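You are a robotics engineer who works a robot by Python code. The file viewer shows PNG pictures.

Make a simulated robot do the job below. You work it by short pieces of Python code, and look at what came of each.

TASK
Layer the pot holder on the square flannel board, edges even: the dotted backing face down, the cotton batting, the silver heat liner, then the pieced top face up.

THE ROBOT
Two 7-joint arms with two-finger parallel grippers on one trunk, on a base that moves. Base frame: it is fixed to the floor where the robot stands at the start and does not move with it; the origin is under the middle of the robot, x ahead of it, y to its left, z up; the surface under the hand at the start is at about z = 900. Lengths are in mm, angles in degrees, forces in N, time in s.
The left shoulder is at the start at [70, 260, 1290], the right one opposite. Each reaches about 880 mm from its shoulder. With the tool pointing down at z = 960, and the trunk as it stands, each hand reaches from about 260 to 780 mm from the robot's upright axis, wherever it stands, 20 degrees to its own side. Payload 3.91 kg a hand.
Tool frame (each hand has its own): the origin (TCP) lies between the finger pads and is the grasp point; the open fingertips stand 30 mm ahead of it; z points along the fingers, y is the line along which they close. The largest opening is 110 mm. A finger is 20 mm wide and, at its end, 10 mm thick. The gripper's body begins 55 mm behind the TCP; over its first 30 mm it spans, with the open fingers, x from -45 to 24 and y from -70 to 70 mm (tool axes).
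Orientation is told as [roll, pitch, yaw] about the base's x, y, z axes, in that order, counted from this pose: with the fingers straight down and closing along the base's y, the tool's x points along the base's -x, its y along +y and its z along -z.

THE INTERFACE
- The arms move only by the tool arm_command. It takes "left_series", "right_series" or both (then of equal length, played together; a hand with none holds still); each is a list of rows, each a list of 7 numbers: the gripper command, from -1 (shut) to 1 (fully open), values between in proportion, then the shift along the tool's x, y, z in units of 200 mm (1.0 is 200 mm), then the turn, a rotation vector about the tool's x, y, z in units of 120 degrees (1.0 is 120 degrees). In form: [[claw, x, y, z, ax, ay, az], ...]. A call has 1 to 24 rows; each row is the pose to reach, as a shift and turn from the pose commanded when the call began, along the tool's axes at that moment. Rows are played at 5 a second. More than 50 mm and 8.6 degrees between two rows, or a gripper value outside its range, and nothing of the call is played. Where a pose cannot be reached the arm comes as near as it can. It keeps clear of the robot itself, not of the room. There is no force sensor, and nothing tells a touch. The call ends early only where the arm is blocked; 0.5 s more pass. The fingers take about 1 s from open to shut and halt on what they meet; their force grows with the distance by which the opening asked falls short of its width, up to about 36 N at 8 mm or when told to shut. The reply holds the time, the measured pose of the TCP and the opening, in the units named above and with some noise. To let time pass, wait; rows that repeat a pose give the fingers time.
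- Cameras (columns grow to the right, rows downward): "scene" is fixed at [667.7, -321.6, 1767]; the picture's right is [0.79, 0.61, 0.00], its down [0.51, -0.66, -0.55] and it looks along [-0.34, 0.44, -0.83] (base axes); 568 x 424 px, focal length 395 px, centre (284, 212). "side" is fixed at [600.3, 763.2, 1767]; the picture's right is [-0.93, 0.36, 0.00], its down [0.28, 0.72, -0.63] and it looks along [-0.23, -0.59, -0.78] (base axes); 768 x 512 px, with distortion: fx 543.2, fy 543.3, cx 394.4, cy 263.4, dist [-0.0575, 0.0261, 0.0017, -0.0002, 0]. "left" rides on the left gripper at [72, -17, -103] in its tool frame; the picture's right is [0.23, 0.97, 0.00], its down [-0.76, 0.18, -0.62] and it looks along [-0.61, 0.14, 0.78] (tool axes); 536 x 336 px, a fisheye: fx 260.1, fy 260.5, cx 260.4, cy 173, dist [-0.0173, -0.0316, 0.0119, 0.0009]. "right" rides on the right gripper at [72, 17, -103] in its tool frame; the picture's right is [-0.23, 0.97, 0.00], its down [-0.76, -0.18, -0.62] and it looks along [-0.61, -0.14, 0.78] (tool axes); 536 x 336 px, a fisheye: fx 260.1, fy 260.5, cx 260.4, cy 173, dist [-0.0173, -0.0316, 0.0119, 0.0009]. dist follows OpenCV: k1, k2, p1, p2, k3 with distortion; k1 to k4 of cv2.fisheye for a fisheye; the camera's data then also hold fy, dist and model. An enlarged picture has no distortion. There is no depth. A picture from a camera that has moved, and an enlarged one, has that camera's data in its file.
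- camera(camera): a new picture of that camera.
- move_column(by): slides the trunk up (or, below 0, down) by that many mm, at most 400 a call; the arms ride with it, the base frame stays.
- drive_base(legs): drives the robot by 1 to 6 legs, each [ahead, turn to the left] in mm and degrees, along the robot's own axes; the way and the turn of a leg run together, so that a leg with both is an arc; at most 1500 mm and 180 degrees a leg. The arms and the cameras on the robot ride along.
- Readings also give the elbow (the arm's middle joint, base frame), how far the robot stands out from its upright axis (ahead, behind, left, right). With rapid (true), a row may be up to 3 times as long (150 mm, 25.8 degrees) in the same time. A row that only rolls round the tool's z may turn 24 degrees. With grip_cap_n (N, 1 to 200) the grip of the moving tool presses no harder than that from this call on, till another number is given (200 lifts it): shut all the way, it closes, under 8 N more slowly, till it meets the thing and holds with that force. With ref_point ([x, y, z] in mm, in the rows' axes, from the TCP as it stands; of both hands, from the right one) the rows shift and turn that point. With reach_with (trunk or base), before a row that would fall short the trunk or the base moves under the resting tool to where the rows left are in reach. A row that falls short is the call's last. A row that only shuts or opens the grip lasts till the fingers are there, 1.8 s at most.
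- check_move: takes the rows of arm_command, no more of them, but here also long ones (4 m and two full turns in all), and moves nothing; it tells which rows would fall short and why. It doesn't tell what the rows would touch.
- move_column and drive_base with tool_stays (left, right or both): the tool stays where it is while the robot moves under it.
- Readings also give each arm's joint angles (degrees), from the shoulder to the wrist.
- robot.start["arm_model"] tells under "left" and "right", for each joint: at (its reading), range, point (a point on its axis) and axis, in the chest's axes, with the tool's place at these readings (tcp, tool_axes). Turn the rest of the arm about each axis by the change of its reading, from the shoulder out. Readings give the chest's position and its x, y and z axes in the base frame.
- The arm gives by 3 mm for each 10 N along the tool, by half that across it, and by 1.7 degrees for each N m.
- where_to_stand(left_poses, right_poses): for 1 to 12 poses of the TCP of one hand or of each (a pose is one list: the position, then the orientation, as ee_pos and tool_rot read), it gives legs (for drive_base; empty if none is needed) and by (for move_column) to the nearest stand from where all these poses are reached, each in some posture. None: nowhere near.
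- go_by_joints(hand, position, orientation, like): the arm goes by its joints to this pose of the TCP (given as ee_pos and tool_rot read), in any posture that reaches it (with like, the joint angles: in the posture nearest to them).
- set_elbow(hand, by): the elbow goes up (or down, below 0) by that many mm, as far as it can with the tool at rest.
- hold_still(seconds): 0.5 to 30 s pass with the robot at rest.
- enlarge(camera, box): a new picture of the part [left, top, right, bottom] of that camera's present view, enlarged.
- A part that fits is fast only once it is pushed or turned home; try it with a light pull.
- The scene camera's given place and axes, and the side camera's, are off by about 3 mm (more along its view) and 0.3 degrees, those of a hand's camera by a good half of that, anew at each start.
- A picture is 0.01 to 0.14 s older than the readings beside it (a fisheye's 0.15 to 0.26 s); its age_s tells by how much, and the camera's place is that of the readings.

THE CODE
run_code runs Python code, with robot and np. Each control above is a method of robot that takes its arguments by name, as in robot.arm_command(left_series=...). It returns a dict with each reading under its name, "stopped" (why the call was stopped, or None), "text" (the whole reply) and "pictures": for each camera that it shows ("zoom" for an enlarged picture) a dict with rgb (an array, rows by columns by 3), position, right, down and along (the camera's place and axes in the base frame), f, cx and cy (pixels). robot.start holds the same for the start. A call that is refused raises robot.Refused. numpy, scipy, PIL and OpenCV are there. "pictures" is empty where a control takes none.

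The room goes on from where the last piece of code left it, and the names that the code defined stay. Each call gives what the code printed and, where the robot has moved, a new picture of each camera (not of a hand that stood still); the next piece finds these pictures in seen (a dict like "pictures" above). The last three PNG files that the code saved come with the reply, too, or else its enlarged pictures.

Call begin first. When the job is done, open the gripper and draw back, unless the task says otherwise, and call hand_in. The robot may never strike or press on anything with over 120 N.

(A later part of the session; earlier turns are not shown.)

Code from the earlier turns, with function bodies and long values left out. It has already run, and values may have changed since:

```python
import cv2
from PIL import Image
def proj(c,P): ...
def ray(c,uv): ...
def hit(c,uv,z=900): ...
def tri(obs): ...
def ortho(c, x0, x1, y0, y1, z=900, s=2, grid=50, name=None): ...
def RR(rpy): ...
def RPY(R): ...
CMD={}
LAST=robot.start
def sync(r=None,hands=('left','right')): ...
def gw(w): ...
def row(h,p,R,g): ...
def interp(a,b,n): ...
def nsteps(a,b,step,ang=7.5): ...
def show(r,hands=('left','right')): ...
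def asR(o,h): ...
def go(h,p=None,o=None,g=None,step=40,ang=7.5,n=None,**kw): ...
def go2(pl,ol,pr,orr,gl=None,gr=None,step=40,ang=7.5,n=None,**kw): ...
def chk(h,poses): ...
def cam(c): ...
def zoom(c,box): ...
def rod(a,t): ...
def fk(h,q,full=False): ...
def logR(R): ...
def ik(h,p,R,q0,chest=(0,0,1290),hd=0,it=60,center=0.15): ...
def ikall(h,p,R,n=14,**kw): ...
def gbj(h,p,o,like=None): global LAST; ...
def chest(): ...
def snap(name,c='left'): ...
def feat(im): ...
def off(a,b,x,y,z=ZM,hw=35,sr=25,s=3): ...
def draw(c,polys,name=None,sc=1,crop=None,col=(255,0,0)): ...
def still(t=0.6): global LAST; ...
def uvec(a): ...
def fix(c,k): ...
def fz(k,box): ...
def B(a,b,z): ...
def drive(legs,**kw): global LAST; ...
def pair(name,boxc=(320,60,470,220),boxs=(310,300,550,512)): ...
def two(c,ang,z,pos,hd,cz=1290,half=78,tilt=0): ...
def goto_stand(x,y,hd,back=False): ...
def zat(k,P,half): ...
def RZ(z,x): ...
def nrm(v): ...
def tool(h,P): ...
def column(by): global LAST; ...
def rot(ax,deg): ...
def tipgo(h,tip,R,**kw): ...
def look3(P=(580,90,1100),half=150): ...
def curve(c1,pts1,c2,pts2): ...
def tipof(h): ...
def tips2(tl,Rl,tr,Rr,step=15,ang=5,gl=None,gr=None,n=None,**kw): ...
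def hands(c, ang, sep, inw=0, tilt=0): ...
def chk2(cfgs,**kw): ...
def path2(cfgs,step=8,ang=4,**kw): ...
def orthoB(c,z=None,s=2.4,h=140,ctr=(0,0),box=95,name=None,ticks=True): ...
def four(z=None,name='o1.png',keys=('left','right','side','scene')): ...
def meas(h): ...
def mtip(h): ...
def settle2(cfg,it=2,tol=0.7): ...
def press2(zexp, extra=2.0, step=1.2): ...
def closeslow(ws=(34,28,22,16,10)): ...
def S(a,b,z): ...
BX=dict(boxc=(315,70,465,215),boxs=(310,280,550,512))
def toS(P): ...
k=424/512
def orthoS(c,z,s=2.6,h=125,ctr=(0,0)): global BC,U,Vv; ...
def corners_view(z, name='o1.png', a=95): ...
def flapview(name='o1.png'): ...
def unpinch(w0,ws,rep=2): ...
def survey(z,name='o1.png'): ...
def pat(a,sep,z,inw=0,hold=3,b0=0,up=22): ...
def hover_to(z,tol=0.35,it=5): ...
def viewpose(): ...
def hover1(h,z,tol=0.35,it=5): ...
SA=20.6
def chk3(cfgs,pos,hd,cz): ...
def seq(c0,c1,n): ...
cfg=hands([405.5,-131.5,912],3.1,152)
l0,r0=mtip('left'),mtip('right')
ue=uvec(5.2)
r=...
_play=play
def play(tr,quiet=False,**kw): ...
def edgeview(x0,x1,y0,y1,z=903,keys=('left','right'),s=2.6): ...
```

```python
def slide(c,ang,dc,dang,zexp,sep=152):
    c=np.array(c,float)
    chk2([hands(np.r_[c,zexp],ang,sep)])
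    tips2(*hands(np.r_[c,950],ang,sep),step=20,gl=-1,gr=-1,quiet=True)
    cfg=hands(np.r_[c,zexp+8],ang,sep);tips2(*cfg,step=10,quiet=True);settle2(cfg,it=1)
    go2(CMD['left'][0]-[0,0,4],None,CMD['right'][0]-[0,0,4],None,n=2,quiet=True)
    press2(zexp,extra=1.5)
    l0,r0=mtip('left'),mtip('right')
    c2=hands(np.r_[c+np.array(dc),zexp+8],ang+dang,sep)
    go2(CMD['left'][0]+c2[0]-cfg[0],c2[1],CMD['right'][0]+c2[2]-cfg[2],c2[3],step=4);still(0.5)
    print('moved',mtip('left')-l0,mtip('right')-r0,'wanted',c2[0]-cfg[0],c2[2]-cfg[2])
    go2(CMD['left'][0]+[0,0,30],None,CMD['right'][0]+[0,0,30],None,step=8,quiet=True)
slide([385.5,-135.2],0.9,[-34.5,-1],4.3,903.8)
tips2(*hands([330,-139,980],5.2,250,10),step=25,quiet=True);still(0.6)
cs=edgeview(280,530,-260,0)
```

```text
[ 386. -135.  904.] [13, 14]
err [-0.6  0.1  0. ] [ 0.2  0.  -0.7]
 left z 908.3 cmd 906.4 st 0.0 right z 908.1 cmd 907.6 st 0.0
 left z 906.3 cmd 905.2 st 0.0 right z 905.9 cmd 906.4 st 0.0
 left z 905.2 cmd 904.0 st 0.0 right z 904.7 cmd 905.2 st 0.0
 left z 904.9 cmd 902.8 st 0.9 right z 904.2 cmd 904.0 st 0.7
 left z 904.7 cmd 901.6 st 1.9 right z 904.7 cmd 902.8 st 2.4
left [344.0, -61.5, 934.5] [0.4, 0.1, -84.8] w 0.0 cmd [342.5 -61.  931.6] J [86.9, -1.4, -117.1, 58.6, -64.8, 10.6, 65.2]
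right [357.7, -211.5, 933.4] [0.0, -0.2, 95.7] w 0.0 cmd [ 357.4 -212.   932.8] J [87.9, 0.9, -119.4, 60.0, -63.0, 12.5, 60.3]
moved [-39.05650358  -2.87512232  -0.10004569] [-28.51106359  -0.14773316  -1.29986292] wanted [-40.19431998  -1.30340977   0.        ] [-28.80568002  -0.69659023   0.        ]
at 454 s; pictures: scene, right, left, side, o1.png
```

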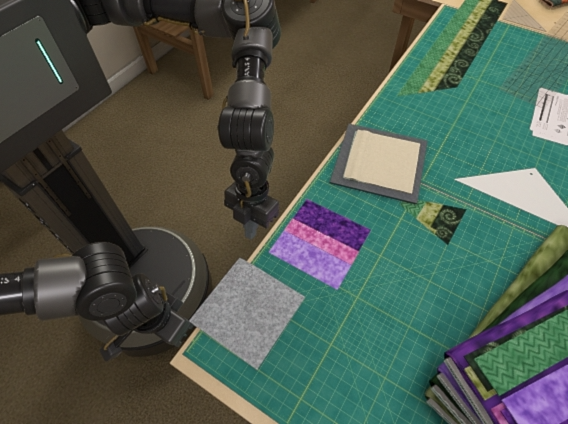

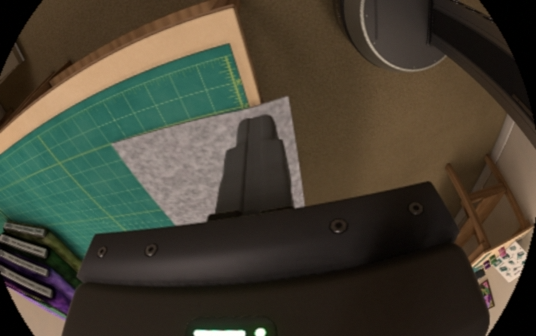

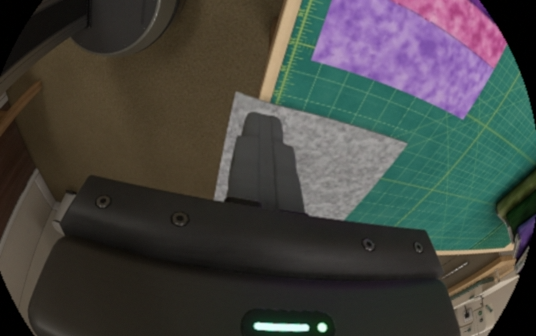

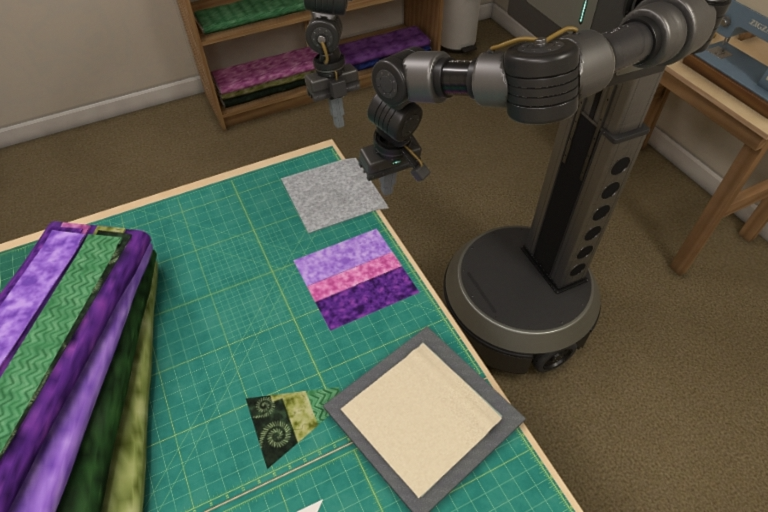

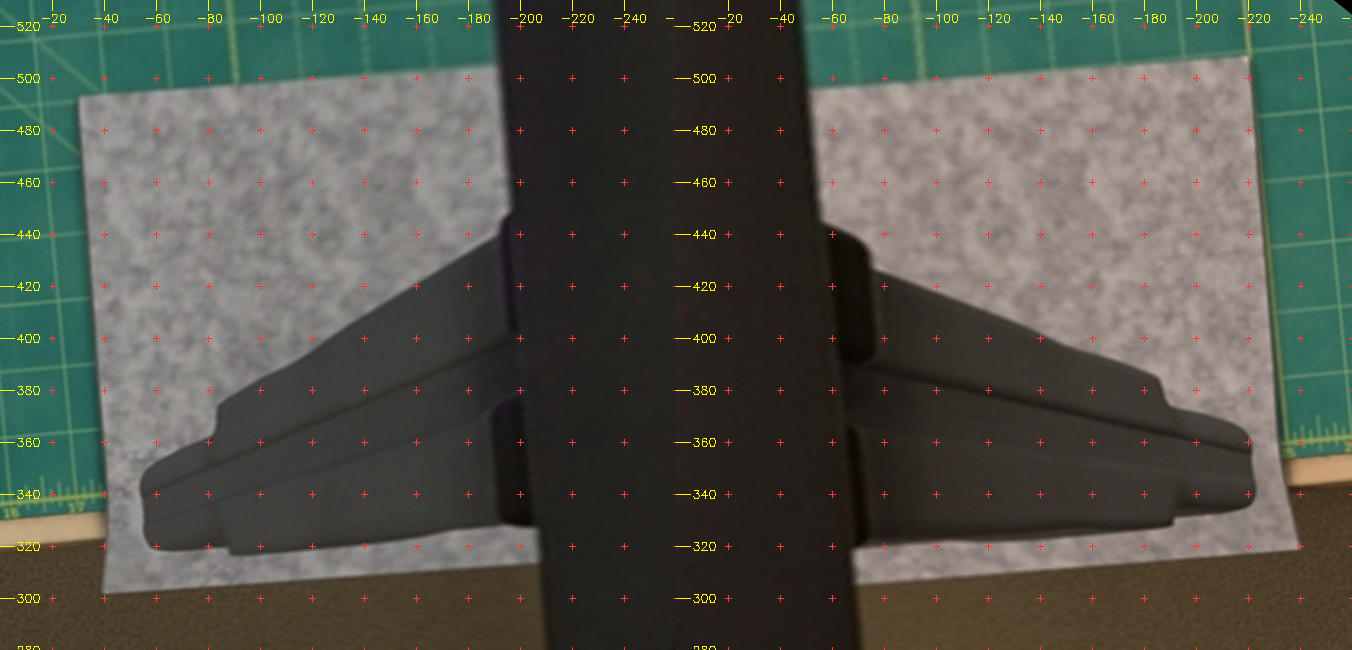

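```python
column(55)
EA=5.2;ue=uvec(EA);TE=np.array([333.5,-142,0])
def Ep(a,z,b=0): return TE+ue*a+uvec(EA+90)*b+np.array([0,0,z])
cf=[hands(Ep(-55,990),EA,170,20,25),hands(Ep(-60,950),EA,165,20,50),hands(Ep(-60,905),EA,160,20,72)]
chk2(cf)
for c_ in cf: tips2(*c_,step=15,ang=5,gl=gw(46),gr=gw(46),quiet=True)
still(0.8);show(LAST);print(LAST['left_elbow'],LAST['right_elbow'])
a=zoom('left',[150,0,400,200]);b=zoom('right',[120,0,370,200])
Image.fromarray(np.hstack([a['rgb'],b['rgb']])).save('o1.png')
c=fz('scene',[160,235,290,350]);d=fz('side',[320,135,440,235])
```

```text
[-249.5, -159.2, 1380.4]
left [319.1, -6.6, 1065.6] [0.3, -10.0, -84.8] w 0.0 cmd [ 319.1   -6.6 1065.6] J [93.9, 17.8, -109.4, 84.0, -62.7, 8.9, 69.5]
right [343.1, -269.4, 1062.0] [0.2, -9.6, 95.4] w 0.0 cmd [ 343.1 -269.4 1062. ] J [95.3, 18.8, -113.4, 81.5, -60.8, 12.8, 62.6]
[ 279. -147.  990.] [28, 31]
[ 274. -147.  950.] [31, 30]
[ 274. -147.  905.] [-49, 39]
left [237.2, -61.3, 914.9] [73.2, -6.3, -104.0] w 46.0 cmd [238.9 -60.  913.7] J [48.6, 15.5, -135.1, 90.5, 81.1, -49.0, -36.0]
right [254.8, -237.5, 914.2] [-73.2, -6.3, 114.1] w 45.5 cmd [ 255.2 -239.8  913.7] J [43.3, 27.1, -120.6, 94.8, 66.1, -35.9, -36.5]
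[62.8, 197.9, 1116.8] [69.6, -550.2, 1113.8]
at 462 s; pictures: scene, right, left, side, o1.png
```

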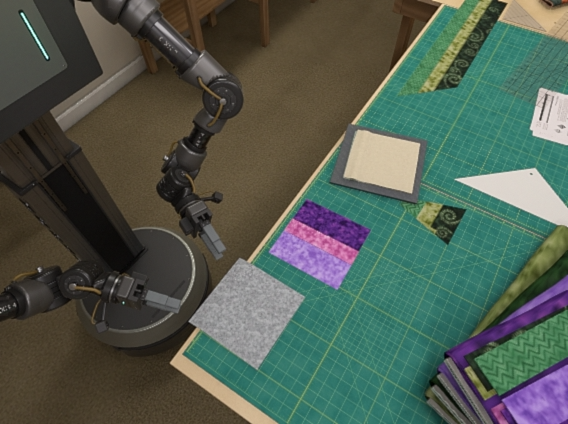

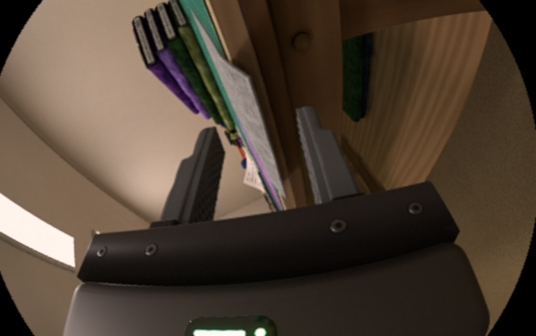

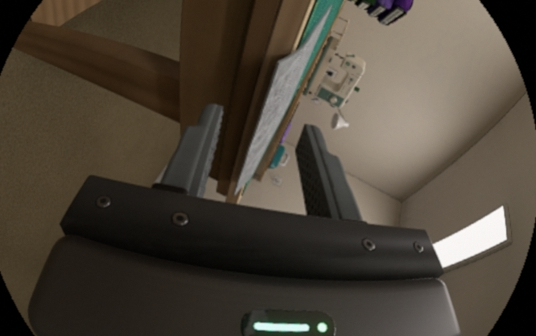

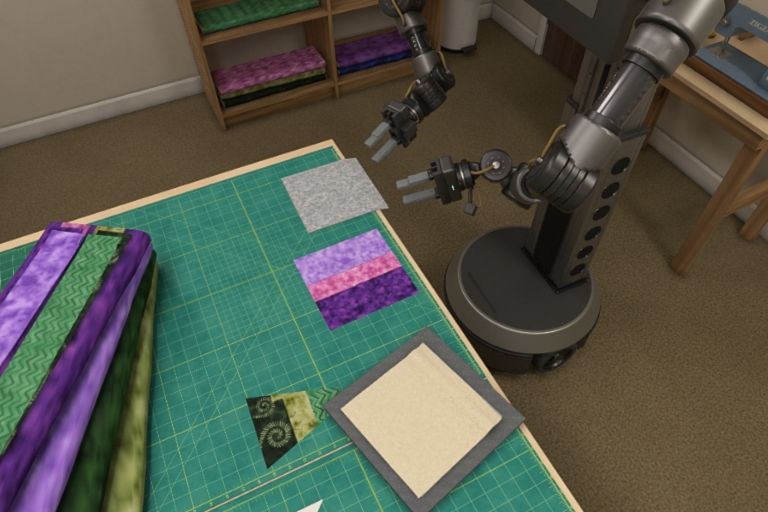

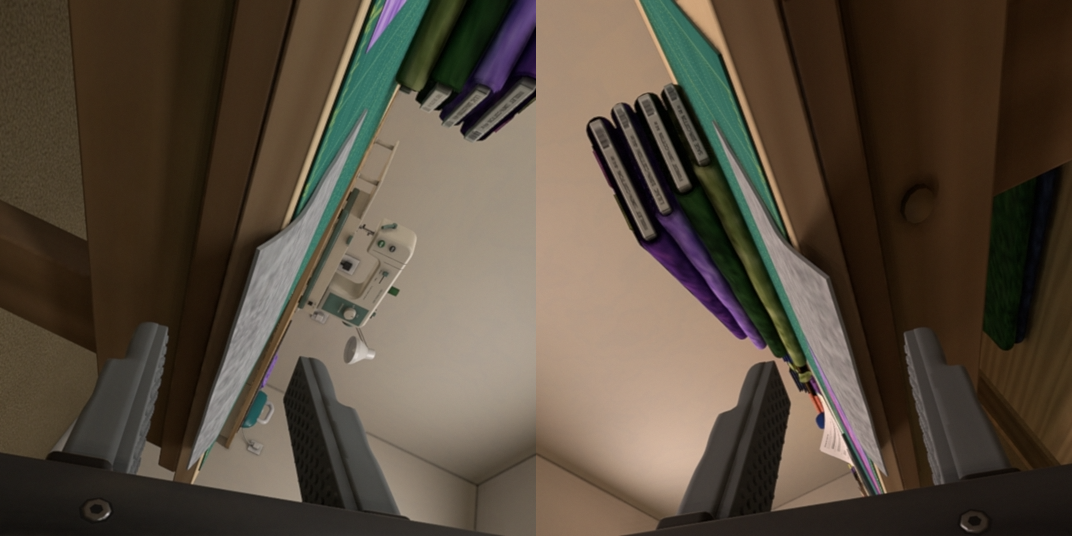

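```python
def toE(P): d=np.array(P)-TE;return np.round([d@ue,d@uvec(EA+90),P[2]],1)
for nm,o in (('NL',[(a,(257,247)),(b,(350,474))]),('NR',[(b,(293,278)),(a,(189,470))]),
             ('NL',[(a,(257,247)),(fix(seen['side'],'side'),(388,208))]),('NR',[(b,(293,278)),(fix(seen['scene'],'scene'),(189,322))])):
    P,res=tri(o);print(nm,toE(P),res)
def ortho_px(x0,x1,y0,y1,s,px,py): return np.array([x1-py/s,y1-px/s,903.])
for k_,px,py in (('left',60,543),('left',100,540),('right',1295-676,486),('right',1345-676,482)):
    P=ortho_px(280,530,-260,0,2.6,px,py);print(k_,toE(hit(cs[k_],proj(cs[k_],P),899.5)))
print(toE(mtip('left')),toE(mtip('right')))
```

```text
NL [-20.  100.4 895.8] [array([2.9, 1. ]), array([ 1.4, -0.4])]
NR [-23.7 -89.6 895.8] [array([-1.8,  0.6]), array([-0.9, -0.3])]
NL [-21.   98.9 896.4] [array([2.4, 6.6]), array([0. , 1.1])]
NR [-23.  -88.8 894.9] [array([0. , 0.2]), array([0., 0.])]
left [ -1.2 117.7 899.5]
left [ -1.4 102.  899.5]
right [  1.2 -94.4 899.5]
right [   1.  -114.   899.5]
[-61.8  78.8 906.3] [-60.2 -77.8 905.6]
at 462 s; pictures: none, as the robot has not moved
```

```python
cfg=hands(Ep(-28,903,5),EA,160,20,75);tips2(*cfg,step=8,quiet=True)
cfg=hands(Ep(-4.3,902.5,5),EA+0.7,160,20,75);tips2(*cfg,step=4,quiet=True);settle2(cfg,it=2)
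print(toE(mtip('left')),toE(mtip('right')));show(LAST)
flapview('o1.png')
```

```text
err [-0.6  2.9  0.4] [ 0.2  0.9 -1.4]
[ -5.6  87.9 902.9] [ -3.  -74.1 901.1]
left [291.8, -47.5, 910.2] [75.9, -5.2, -103.5] w 46.0 cmd [293.2 -47.  910.2] J [44.4, 19.7, -118.7, 82.8, 64.0, -39.1, -30.9]
right [311.2, -229.2, 908.3] [-76.1, -5.3, 115.4] w 45.5 cmd [ 310.3 -230.1  907.4] J [45.5, 24.6, -117.7, 83.5, 57.7, -31.3, -26.8]
at 468 s; pictures: scene, right, left, side, o1.png
```

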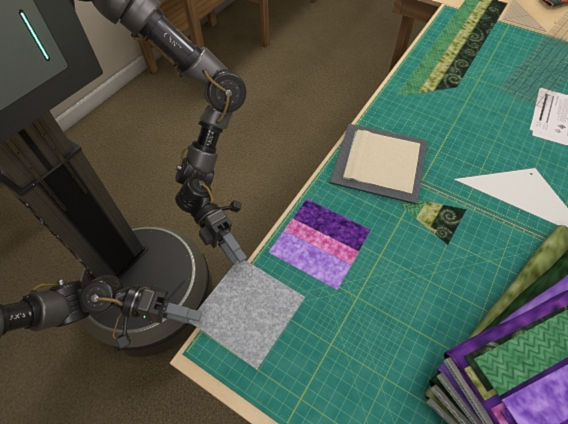

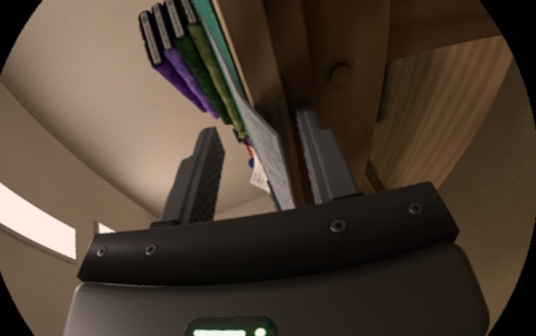

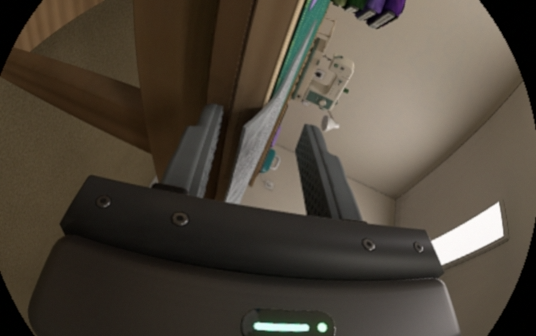

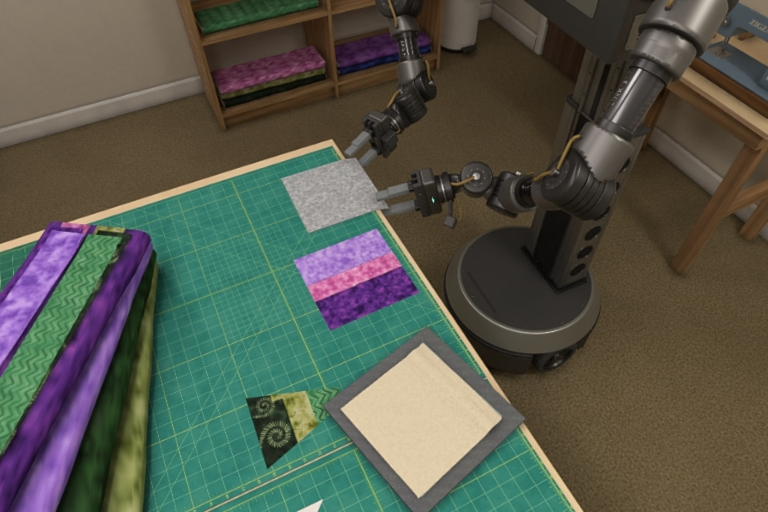

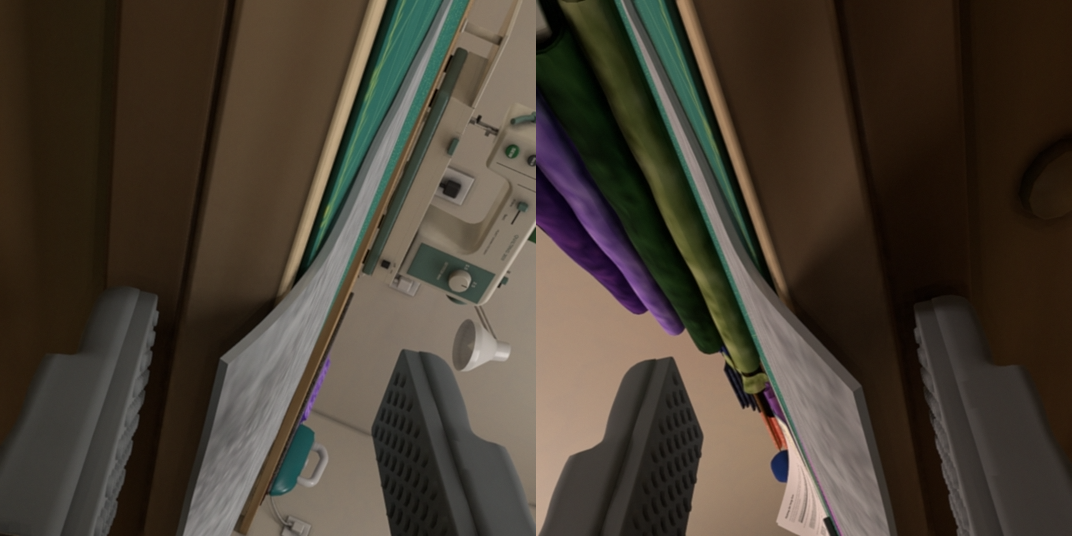

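```python
go2(CMD['left'][0]+[0,0,0.5],None,CMD['right'][0]+[0,0,1.5],None,n=1,quiet=True)
closeslow((38,30,22,16,10,6));still(0.5);flapview('o2.png')
tl,tr_=mtip('left'),mtip('right');print(toE(tl),toE(tr_))
SEP=np.linalg.norm(tl-tr_);GA=np.degrees(np.arctan2(*(tl-tr_)[[1,0]]))-90;G0=(tl+tr_)/2;print(SEP,GA)
d=fz('side',[270,145,400,240]);c=fz('scene',[175,245,320,380])
Image.fromarray(np.hstack([ortho(k_,280,530,-260,0,z=904,s=2.6,grid=20) for k_ in (d,c)])).save('o1.png')
go2(CMD['left'][0]+[0,0,25],None,CMD['right'][0]+[0,0,25],None,step=5);flapview('o3.png')
```

```text
left [291.7, -47.6, 910.0] [75.9, -5.2, -103.5] w 2.1 cmd [293.2 -47.  910.7] J [44.3, 19.7, -118.6, 82.8, 63.9, -39.1, -30.9]
right [311.1, -227.9, 910.3] [-76.1, -5.3, 115.4] w 2.4 cmd [ 310.3 -230.1  908.9] J [45.5, 24.7, -117.5, 83.8, 57.6, -31.4, -27.0]
[ -5.7  87.8 902.7] [ -3.  -72.8 903.1]
160.7035742940191 6.174000933042876
left [292.8, -49.1, 935.3] [75.8, -5.2, -103.5] w 2.1 cmd [293.2 -47.  935.7] J [46.1, 21.2, -117.8, 88.6, 64.9, -41.3, -34.8]
right [309.7, -229.9, 936.4] [-76.1, -5.3, 115.3] w 2.4 cmd [ 310.3 -230.1  933.9] J [48.1, 26.4, -118.3, 89.7, 58.5, -34.2, -29.5]
at 481 s; pictures: scene, right, left, side, o2.png, o1.png, o3.png
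```

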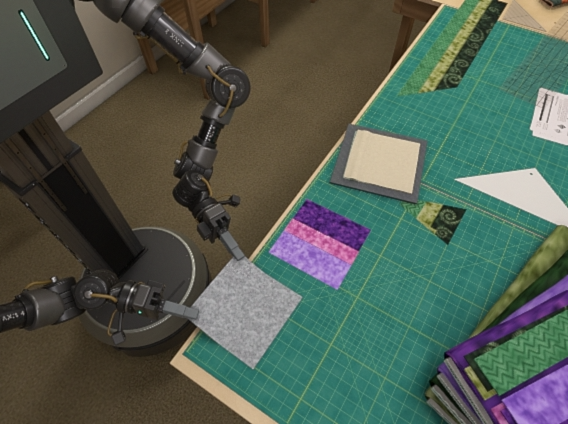

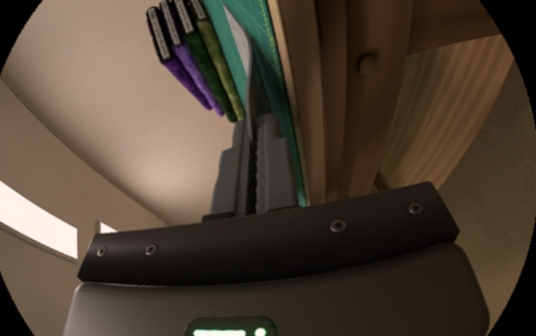

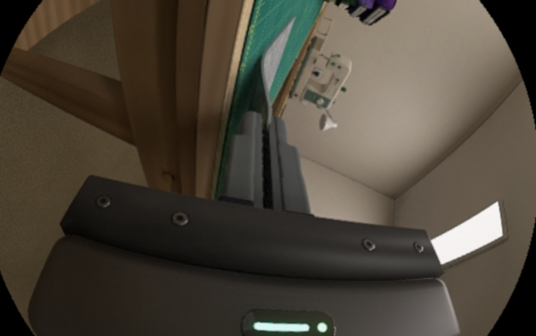

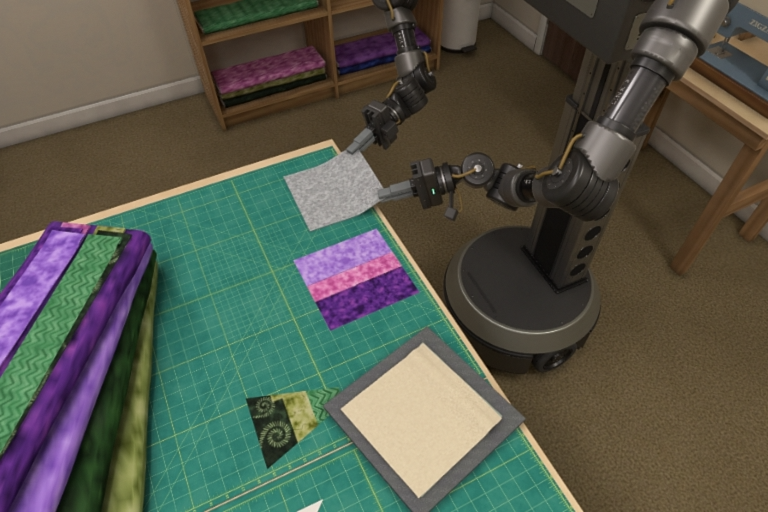

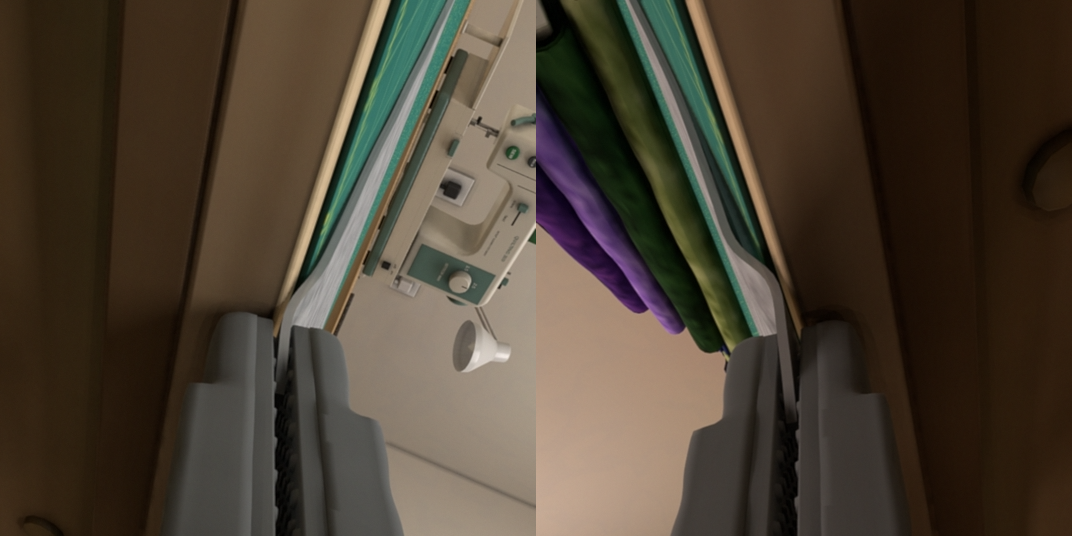

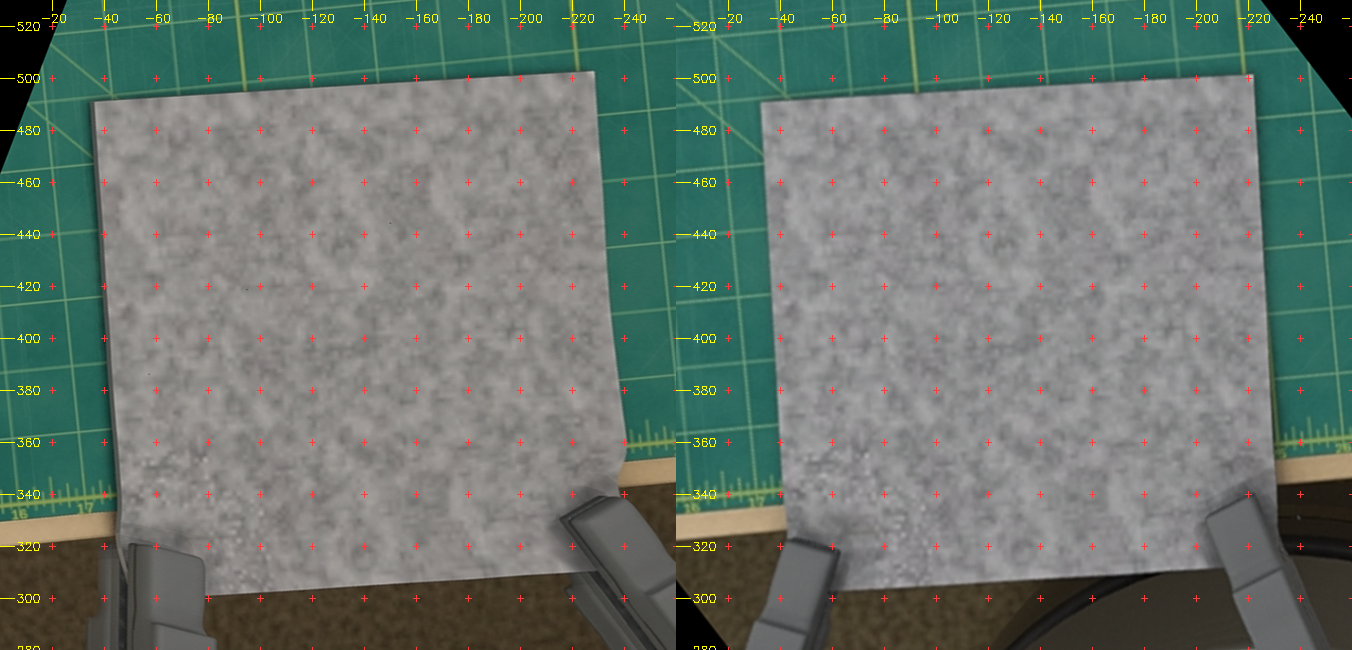

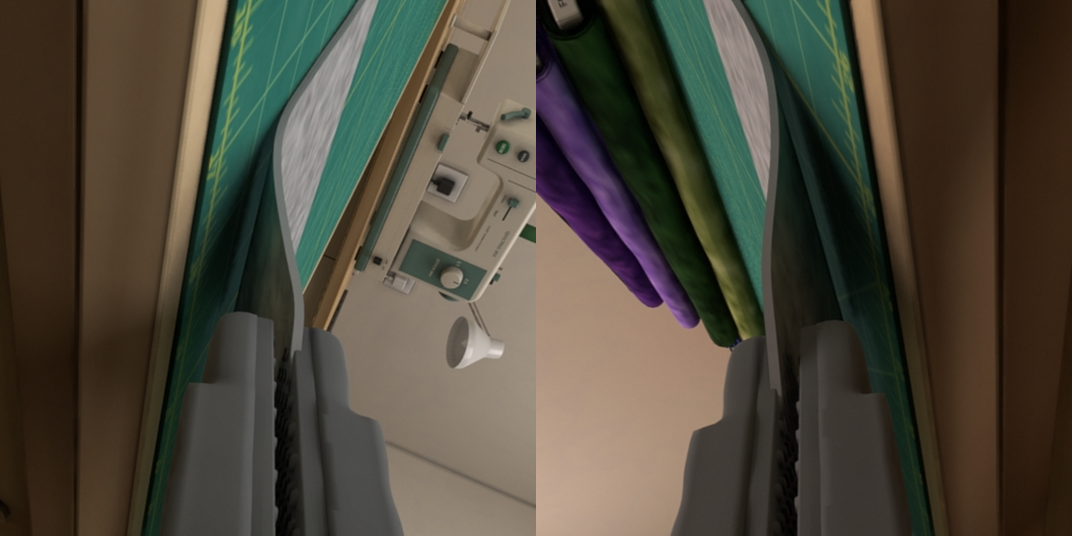

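```python
still(2);a,b=flapview('o3.png')
ims=[]
for h in ('left','right'):
    for k_ in ('scene','side'):
        z=zat(k_,mtip(h),40);ims.append(cv2.resize(z['rgb'],(600,424)))
Image.fromarray(np.vstack([np.hstack(ims[:2]),np.hstack(ims[2:])])).save('o1.png');show(LAST)
```

```text
left [292.9, -49.3, 935.3] [75.8, -5.2, -103.5] w 2.1 cmd [293.2 -47.  935.7] J [46.1, 21.2, -117.8, 88.6, 64.9, -41.3, -34.8]
right [309.8, -229.8, 936.3] [-76.2, -5.5, 115.4] w 2.4 cmd [ 310.3 -230.1  933.9] J [48.1, 26.4, -118.3, 89.6, 58.5, -34.2, -29.5]
at 483 s; pictures: scene, side, o3.png, o1.png
```

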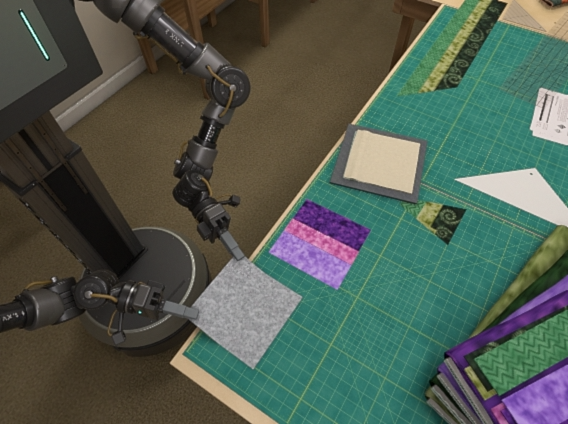

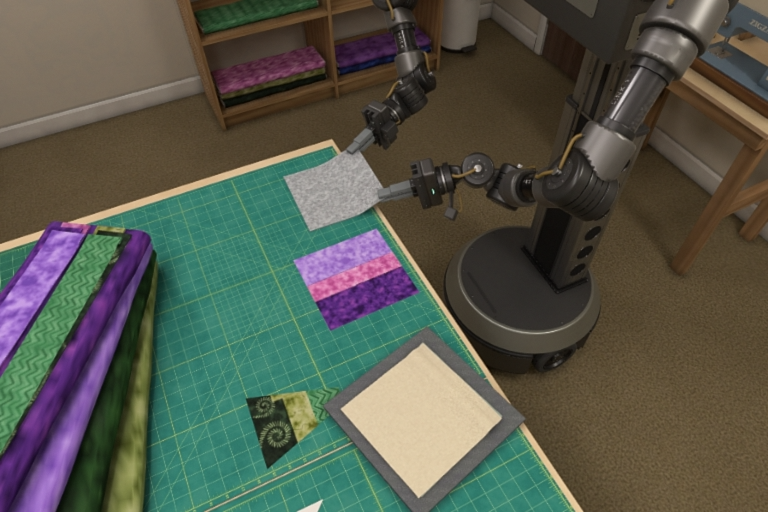

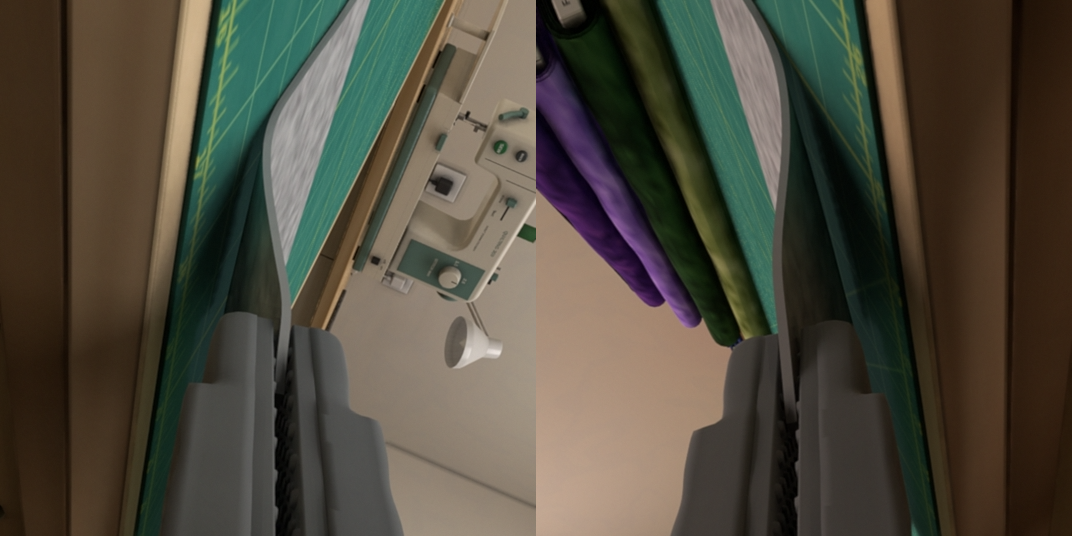

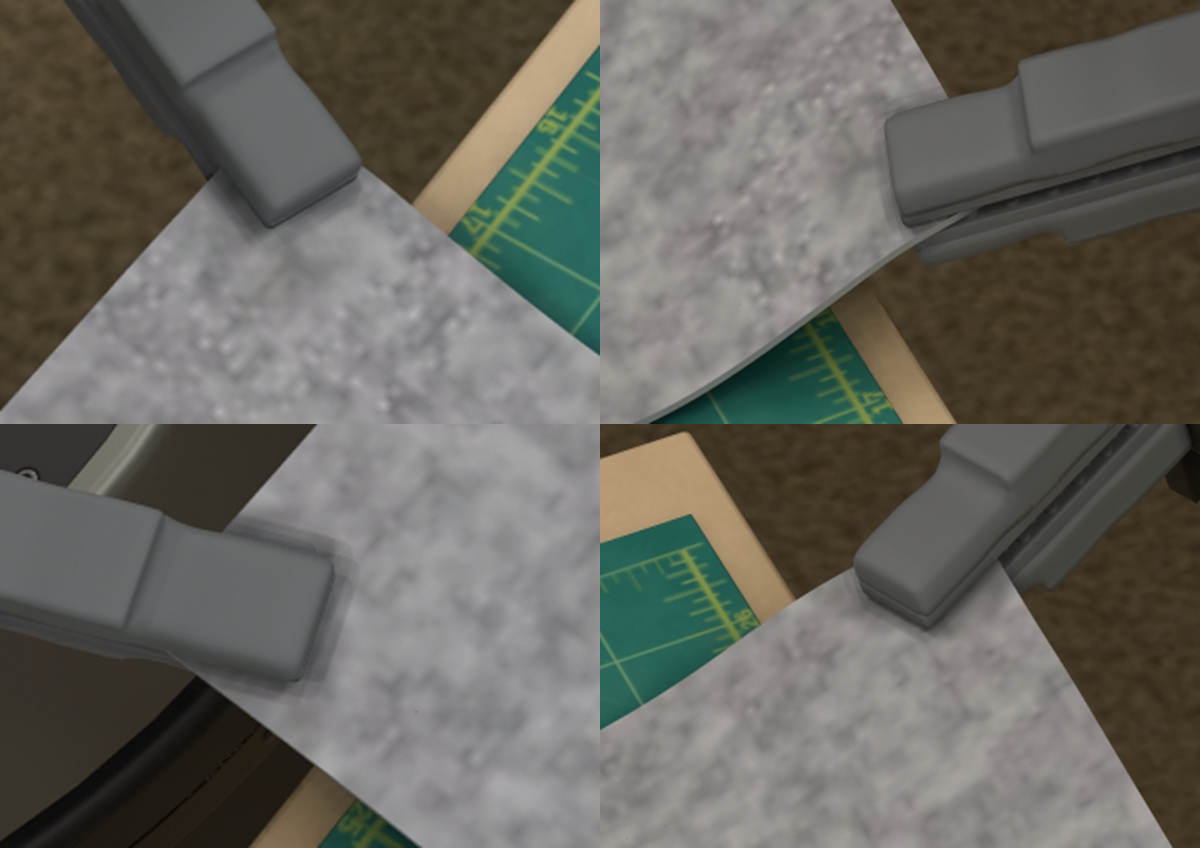

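```python
def Fr(ang,tilt): return rot([0,0,1],ang)@rot([0,1,0],-tilt)
def setrel(c,ang,tilt,tl,Rl,tr,Rr):
    global REL
    F=Fr(ang,tilt);REL=(F.T@(tl-c),F.T@Rl,F.T@(tr-c),F.T@Rr);print(np.round(REL[0],1),np.round(REL[2],1))
def HC(c,ang,tilt):
    F=Fr(ang,tilt);c=np.array(c,float);return c+F@REL[0],F@REL[1],c+F@REL[2],F@REL[3]
CA=3.4;c0=G0-2.5*uvec(CA+90)
setrel(c0,CA,75,tl,CMD['left'][1],tr_,CMD['right'][1])
REL[0][0]=0;REL[2][0]=0
uu=uvec(CA);c0[2]=0
cf=[HC(c0+uu*a+[0,0,z],CA,t) for a,z,t in [(5,950,65),(20,1000,50),(40,1050,35),(40,1110,20)]]
chk2(cf)
path2(cf,step=10,ang=3);still(1)
a=zoom('left',[150,0,400,200]);b=zoom('right',[120,0,370,200])
Image.fromarray(np.hstack([a['rgb'],b['rgb']])).save('o1.png')
```

```text
[-1.2 82.8  3.7] [  1.2 -77.8  -3.7]
[ 333. -135.  950.] [43, 43]
[ 348. -134. 1000.] [36, 37]
[ 368. -133. 1050.] [26, 34]
[ 368. -133. 1110.] [23, 26]
left [350.3, -45.6, 1138.7] [20.9, -16.8, -91.9] w 2.1 cmd [ 352.   -44.  1140.3] J [84.8, 22.0, -79.4, 92.9, -74.6, -16.3, 64.1]
right [365.0, -224.1, 1135.8] [-21.4, -20.9, 101.9] w 2.4 cmd [ 365.8 -224.6 1132.6] J [90.6, 27.9, -92.3, 95.4, -59.3, -7.9, 60.9]
at 489 s; pictures: scene, right, left, side, o1.png
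```

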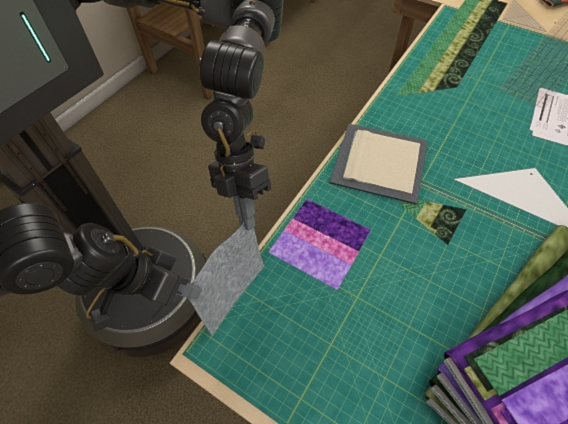

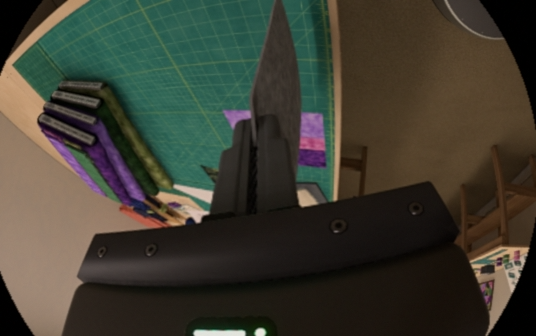

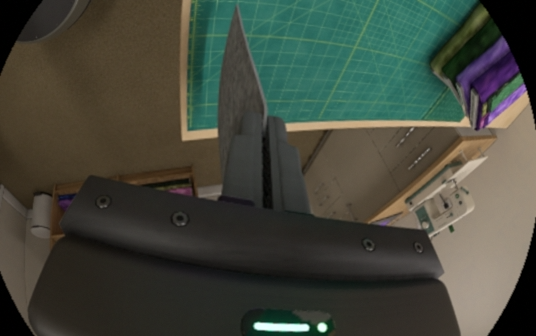

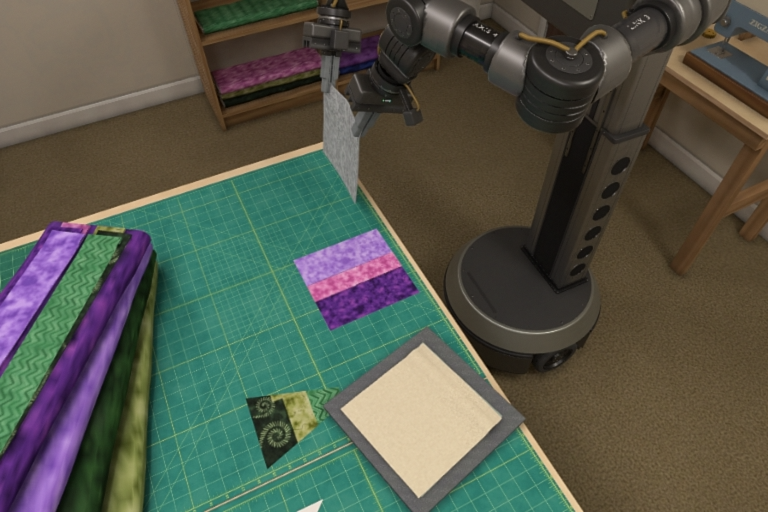

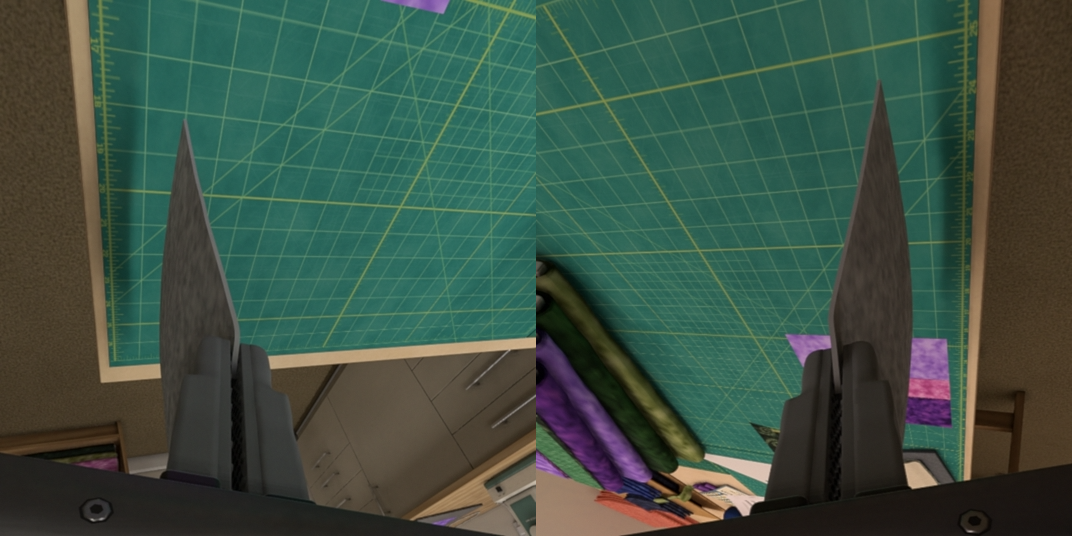

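```python
p=np.array(LAST['chest position']);p[2]=1130
path2([HC(p+uvec(3.5)*560,-5,15)],step=12,ang=3)
goto_stand(-55,100,33)
print(np.linalg.norm(mtip('left')-mtip('right')))
cf=[HC(S(a,0,z),SA,t) for a,z,t in [(95,1110,12),(20,1040,20),(-72,930,35)]];chk2(cf)
path2(cf[:1],step=12,ang=3);settle2(cf[0],it=1);still(1.5)
cs={k:zoom(k,[170,0,330,130]) for k in ('left','right')}
Image.fromarray(np.hstack([cs[k]['rgb'] for k in cs])).save('o1.png');a,b=pair('o2.png',boxc=(385,120,465,215),boxs=(310,380,450,512))
```

```text
left [308.7, -35.7, 1161.7] [15.9, -17.2, -98.8] w 2.1 cmd [ 308.6  -32.4 1161.2] J [87.7, 26.0, -84.3, 99.8, -72.4, -7.2, 62.3]
right [294.3, -212.3, 1155.1] [-16.3, -21.4, 91.7] w 2.4 cmd [ 295.2 -212.9 1153.2] J [88.7, 27.1, -88.5, 109.2, -68.2, -14.5, 83.7]
[[0.0, 49.7], [325.3, 0.0], [0.0, -20.2]]
[-50.3, 99.8, 32.6] [-50.9, 98.0, 1399.6] [612.0, 284.0, 464.0, 467.0]
left [373.4, 477.7, 1159.9] [15.6, -17.3, -70.2] w 2.1 cmd [ 373.4  477.7 1159.9] J [87.6, 26.1, -84.2, 99.6, -72.4, -6.9, 61.6]
right [447.2, 317.2, 1156.2] [-16.2, -21.8, 121.0] w 2.4 cmd [ 447.2  317.2 1156.2] J [88.5, 27.3, -88.3, 109.4, -68.0, -14.7, 83.6]
155.87769167979351
[ 514.  471. 1110.] [22, 24]
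[ 444.  445. 1040.] [27, 26]
[358. 412. 930.] [38, 37]
left [477.5, 553.7, 1142.8] [12.6, -17.5, -72.2] w 2.1 cmd [ 476.   552.1 1141.6] J [90.0, 11.7, -91.8, 52.1, -69.2, 10.8, 29.6]
right [545.0, 382.0, 1132.5] [-13.0, -22.0, 116.1] w 2.4 cmd [ 541.5  383.4 1133.5] J [87.1, 18.5, -89.6, 75.2, -63.3, -4.3, 64.0]
err [-1.  -0.8 -1.7] [ 1.1 -0.2 -0.2]
at 505 s; pictures: scene, right, left, side, o1.png, o2.png
```

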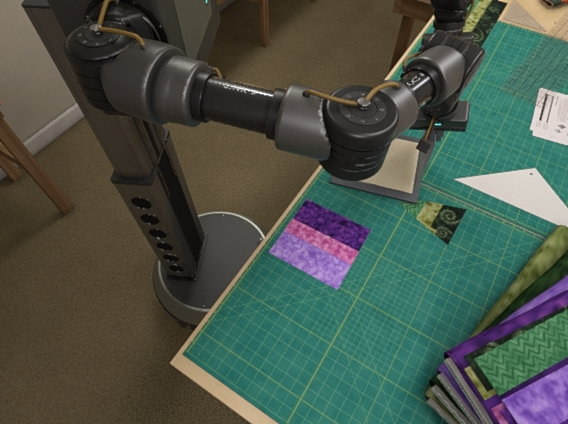

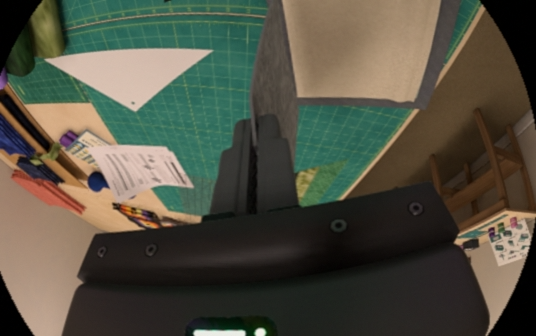

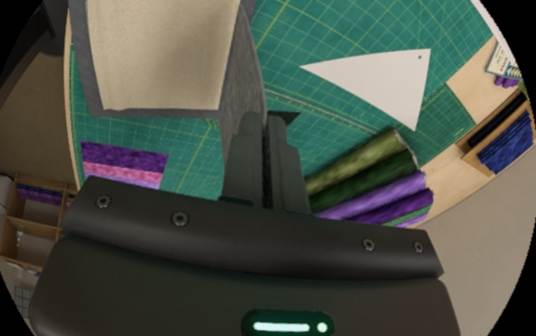

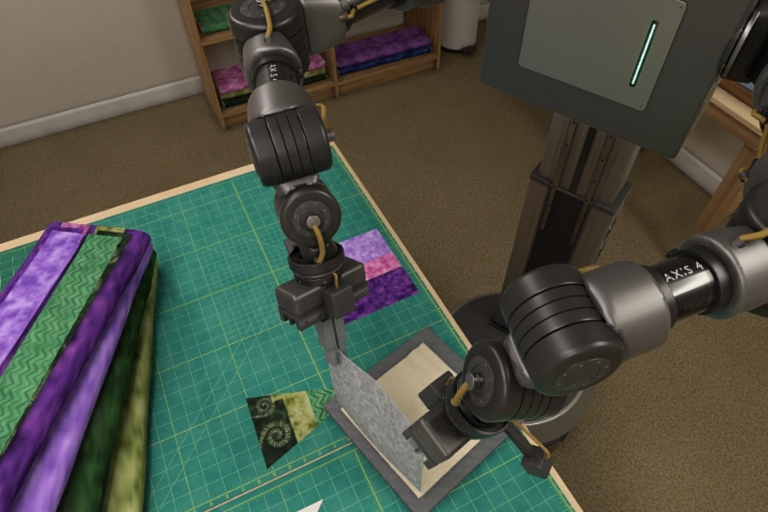

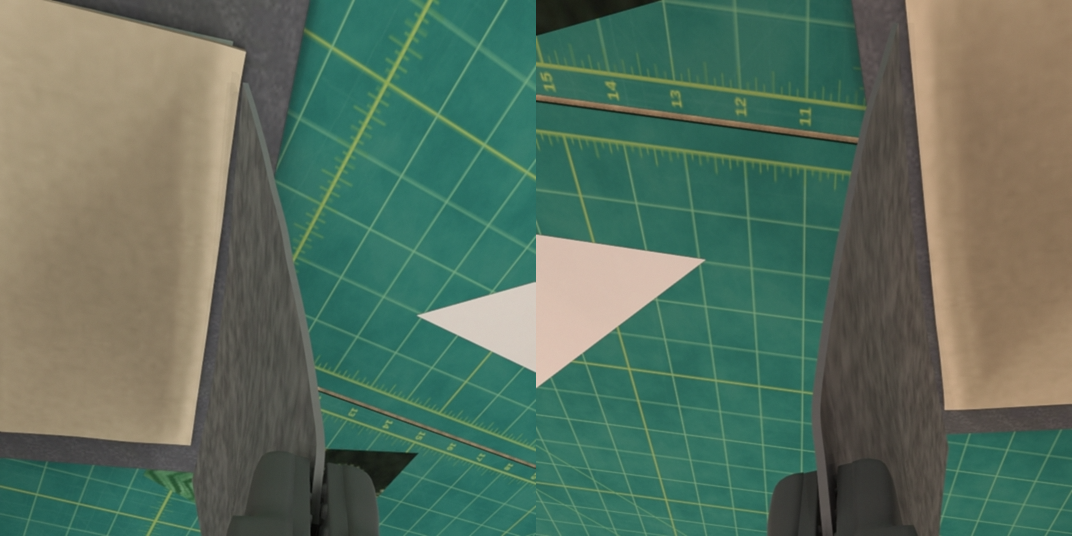

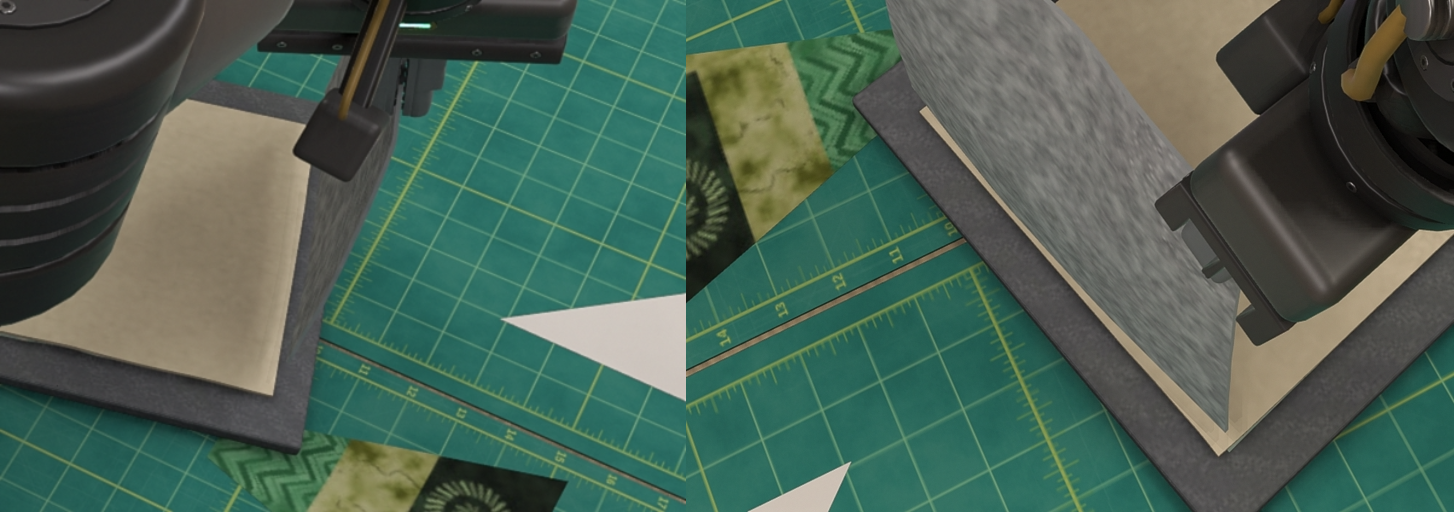

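```python
for nm,o in (('linL',[(cs['left'],(245,83)),(b,(540,431))]),('linR',[(cs['right'],(357,32)),(b,(219,80))]),('linR',[(cs['right'],(357,32)),(a,(301*k,355*k))]),
          ('batL',[(cs['left'],(245,51)),(b,(535,456)),(cs['right'],(409,410))]),('batR',[(b,(234,110)),(a,(273*k,395*k)),(cs['left'],(191,445))])):
    P,res=tri(o);print(nm,toS(P),res)
print(toS(mtip('left')),toS(mtip('right')))
```

```text
linL [ 93.3  96.7 942. ] [array([ 0.4, -0.9]), array([-0.2, -0.8])]
linR [ 97.7 -96.6 945.3] [array([-0.6,  0. ]), array([ 0.4, -0.1])]
linR [ 98.4 -98.3 949.5] [array([-4.9,  0.8]), array([-2.4, -0.7])]
batL [ 96.   95.6 911. ] [array([-0.7, -2.5]), array([-5.2,  0.8]), array([2.5, 1.2])]
batR [ 95.3 -95.  911.5] [array([-1.8,  2.7]), array([-1.4, -0.7]), array([-0.7,  1. ])]
[  93.1   82.1 1112.1] [  96.8  -78.1 1106.2]
at 505 s; pictures: none, as the robot has not moved
```

```python
path2([HC(S(85,0,1165),SA,10)],step=15,quiet=True)
column(-65)
cf=[HC(S(a,0,z),SA,t) for a,z,t in [(104,1085,0),(60,1070,-5),(10,1050,0),(-72,930,35)]];chk2(cf)
chk('left',[(cf[0][0]-30*cf[0][1][:,2],cf[0][1])])
path2([HC(S(104,0,1092),SA,0)],step=8,ang=3,quiet=True);cfg=HC(S(104,0,1084),SA,0);path2([cfg],step=4,quiet=True);settle2(cfg,it=1);still(1.5)
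path2([HC(S(a,0,z),SA,t) for a,z,t in [(103,1077,0),(90,1075,-2),(72,1073,-4),(50,1068,-5)]],step=5);still(0.6)
print(toS(mtip('left')),toS(mtip('right')))
def farview(z,name='o1.png'):
    ims=[];out={}
    for h,sg in (('left',1),('right',-1)):
        c=cam(h);uv=proj(c,S(90,sg*88,z));hh=40
        y0=max(0,uv[1]-hh);c=zoom(h,[uv[0]-hh,y0,uv[0]+hh,y0+2*hh]);out[h]=c;ims.append(orthoS(c,z,s=8,h=35,ctr=(85,sg*85)))
    Image.fromarray(np.hstack(ims)).save(name);return out
cs=farview(912);pair('o2.png',**BX)
```

```text
[-53.2, 97.9, 1346.0]
left [468.4, 548.5, 1133.7] [10.8, -17.1, -72.0] w 2.1 cmd [ 468.4  548.5 1133.7] J [94.9, 11.7, -92.9, 53.5, -73.3, 14.7, 31.9]
right [534.1, 381.5, 1123.7] [-10.7, -22.0, 115.3] w 2.4 cmd [ 534.1  381.5 1123.7] J [90.9, 18.4, -87.0, 76.7, -69.0, -0.8, 67.4]
[ 522.  474. 1085.] [6, 22]
[ 481.  459. 1070.] [18, 23]
[ 434.  441. 1050.] [20, 24]
[358. 412. 930.] [32, 27]
every row is in reach
err [-0.3  1.9 -0.5] [ 1.3 -0.7  0.3]
left [444.6, 538.2, 1099.9] [-5.4, -17.6, -67.1] w 2.1 cmd [ 442.8  539.7 1100.2] J [99.4, 2.5, -123.6, 44.8, -64.2, 47.1, 39.0]
right [507.8, 367.9, 1090.4] [5.2, -22.1, 108.8] w 2.4 cmd [ 506.1  370.  1091.9] J [89.7, 16.1, -91.3, 70.1, -69.8, 13.3, 68.8]
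[  51.4   80.9 1071.7] [  50.7  -80.3 1063. ]
at 519 s; pictures: scene, right, left, side, o1.png, o2.png
```

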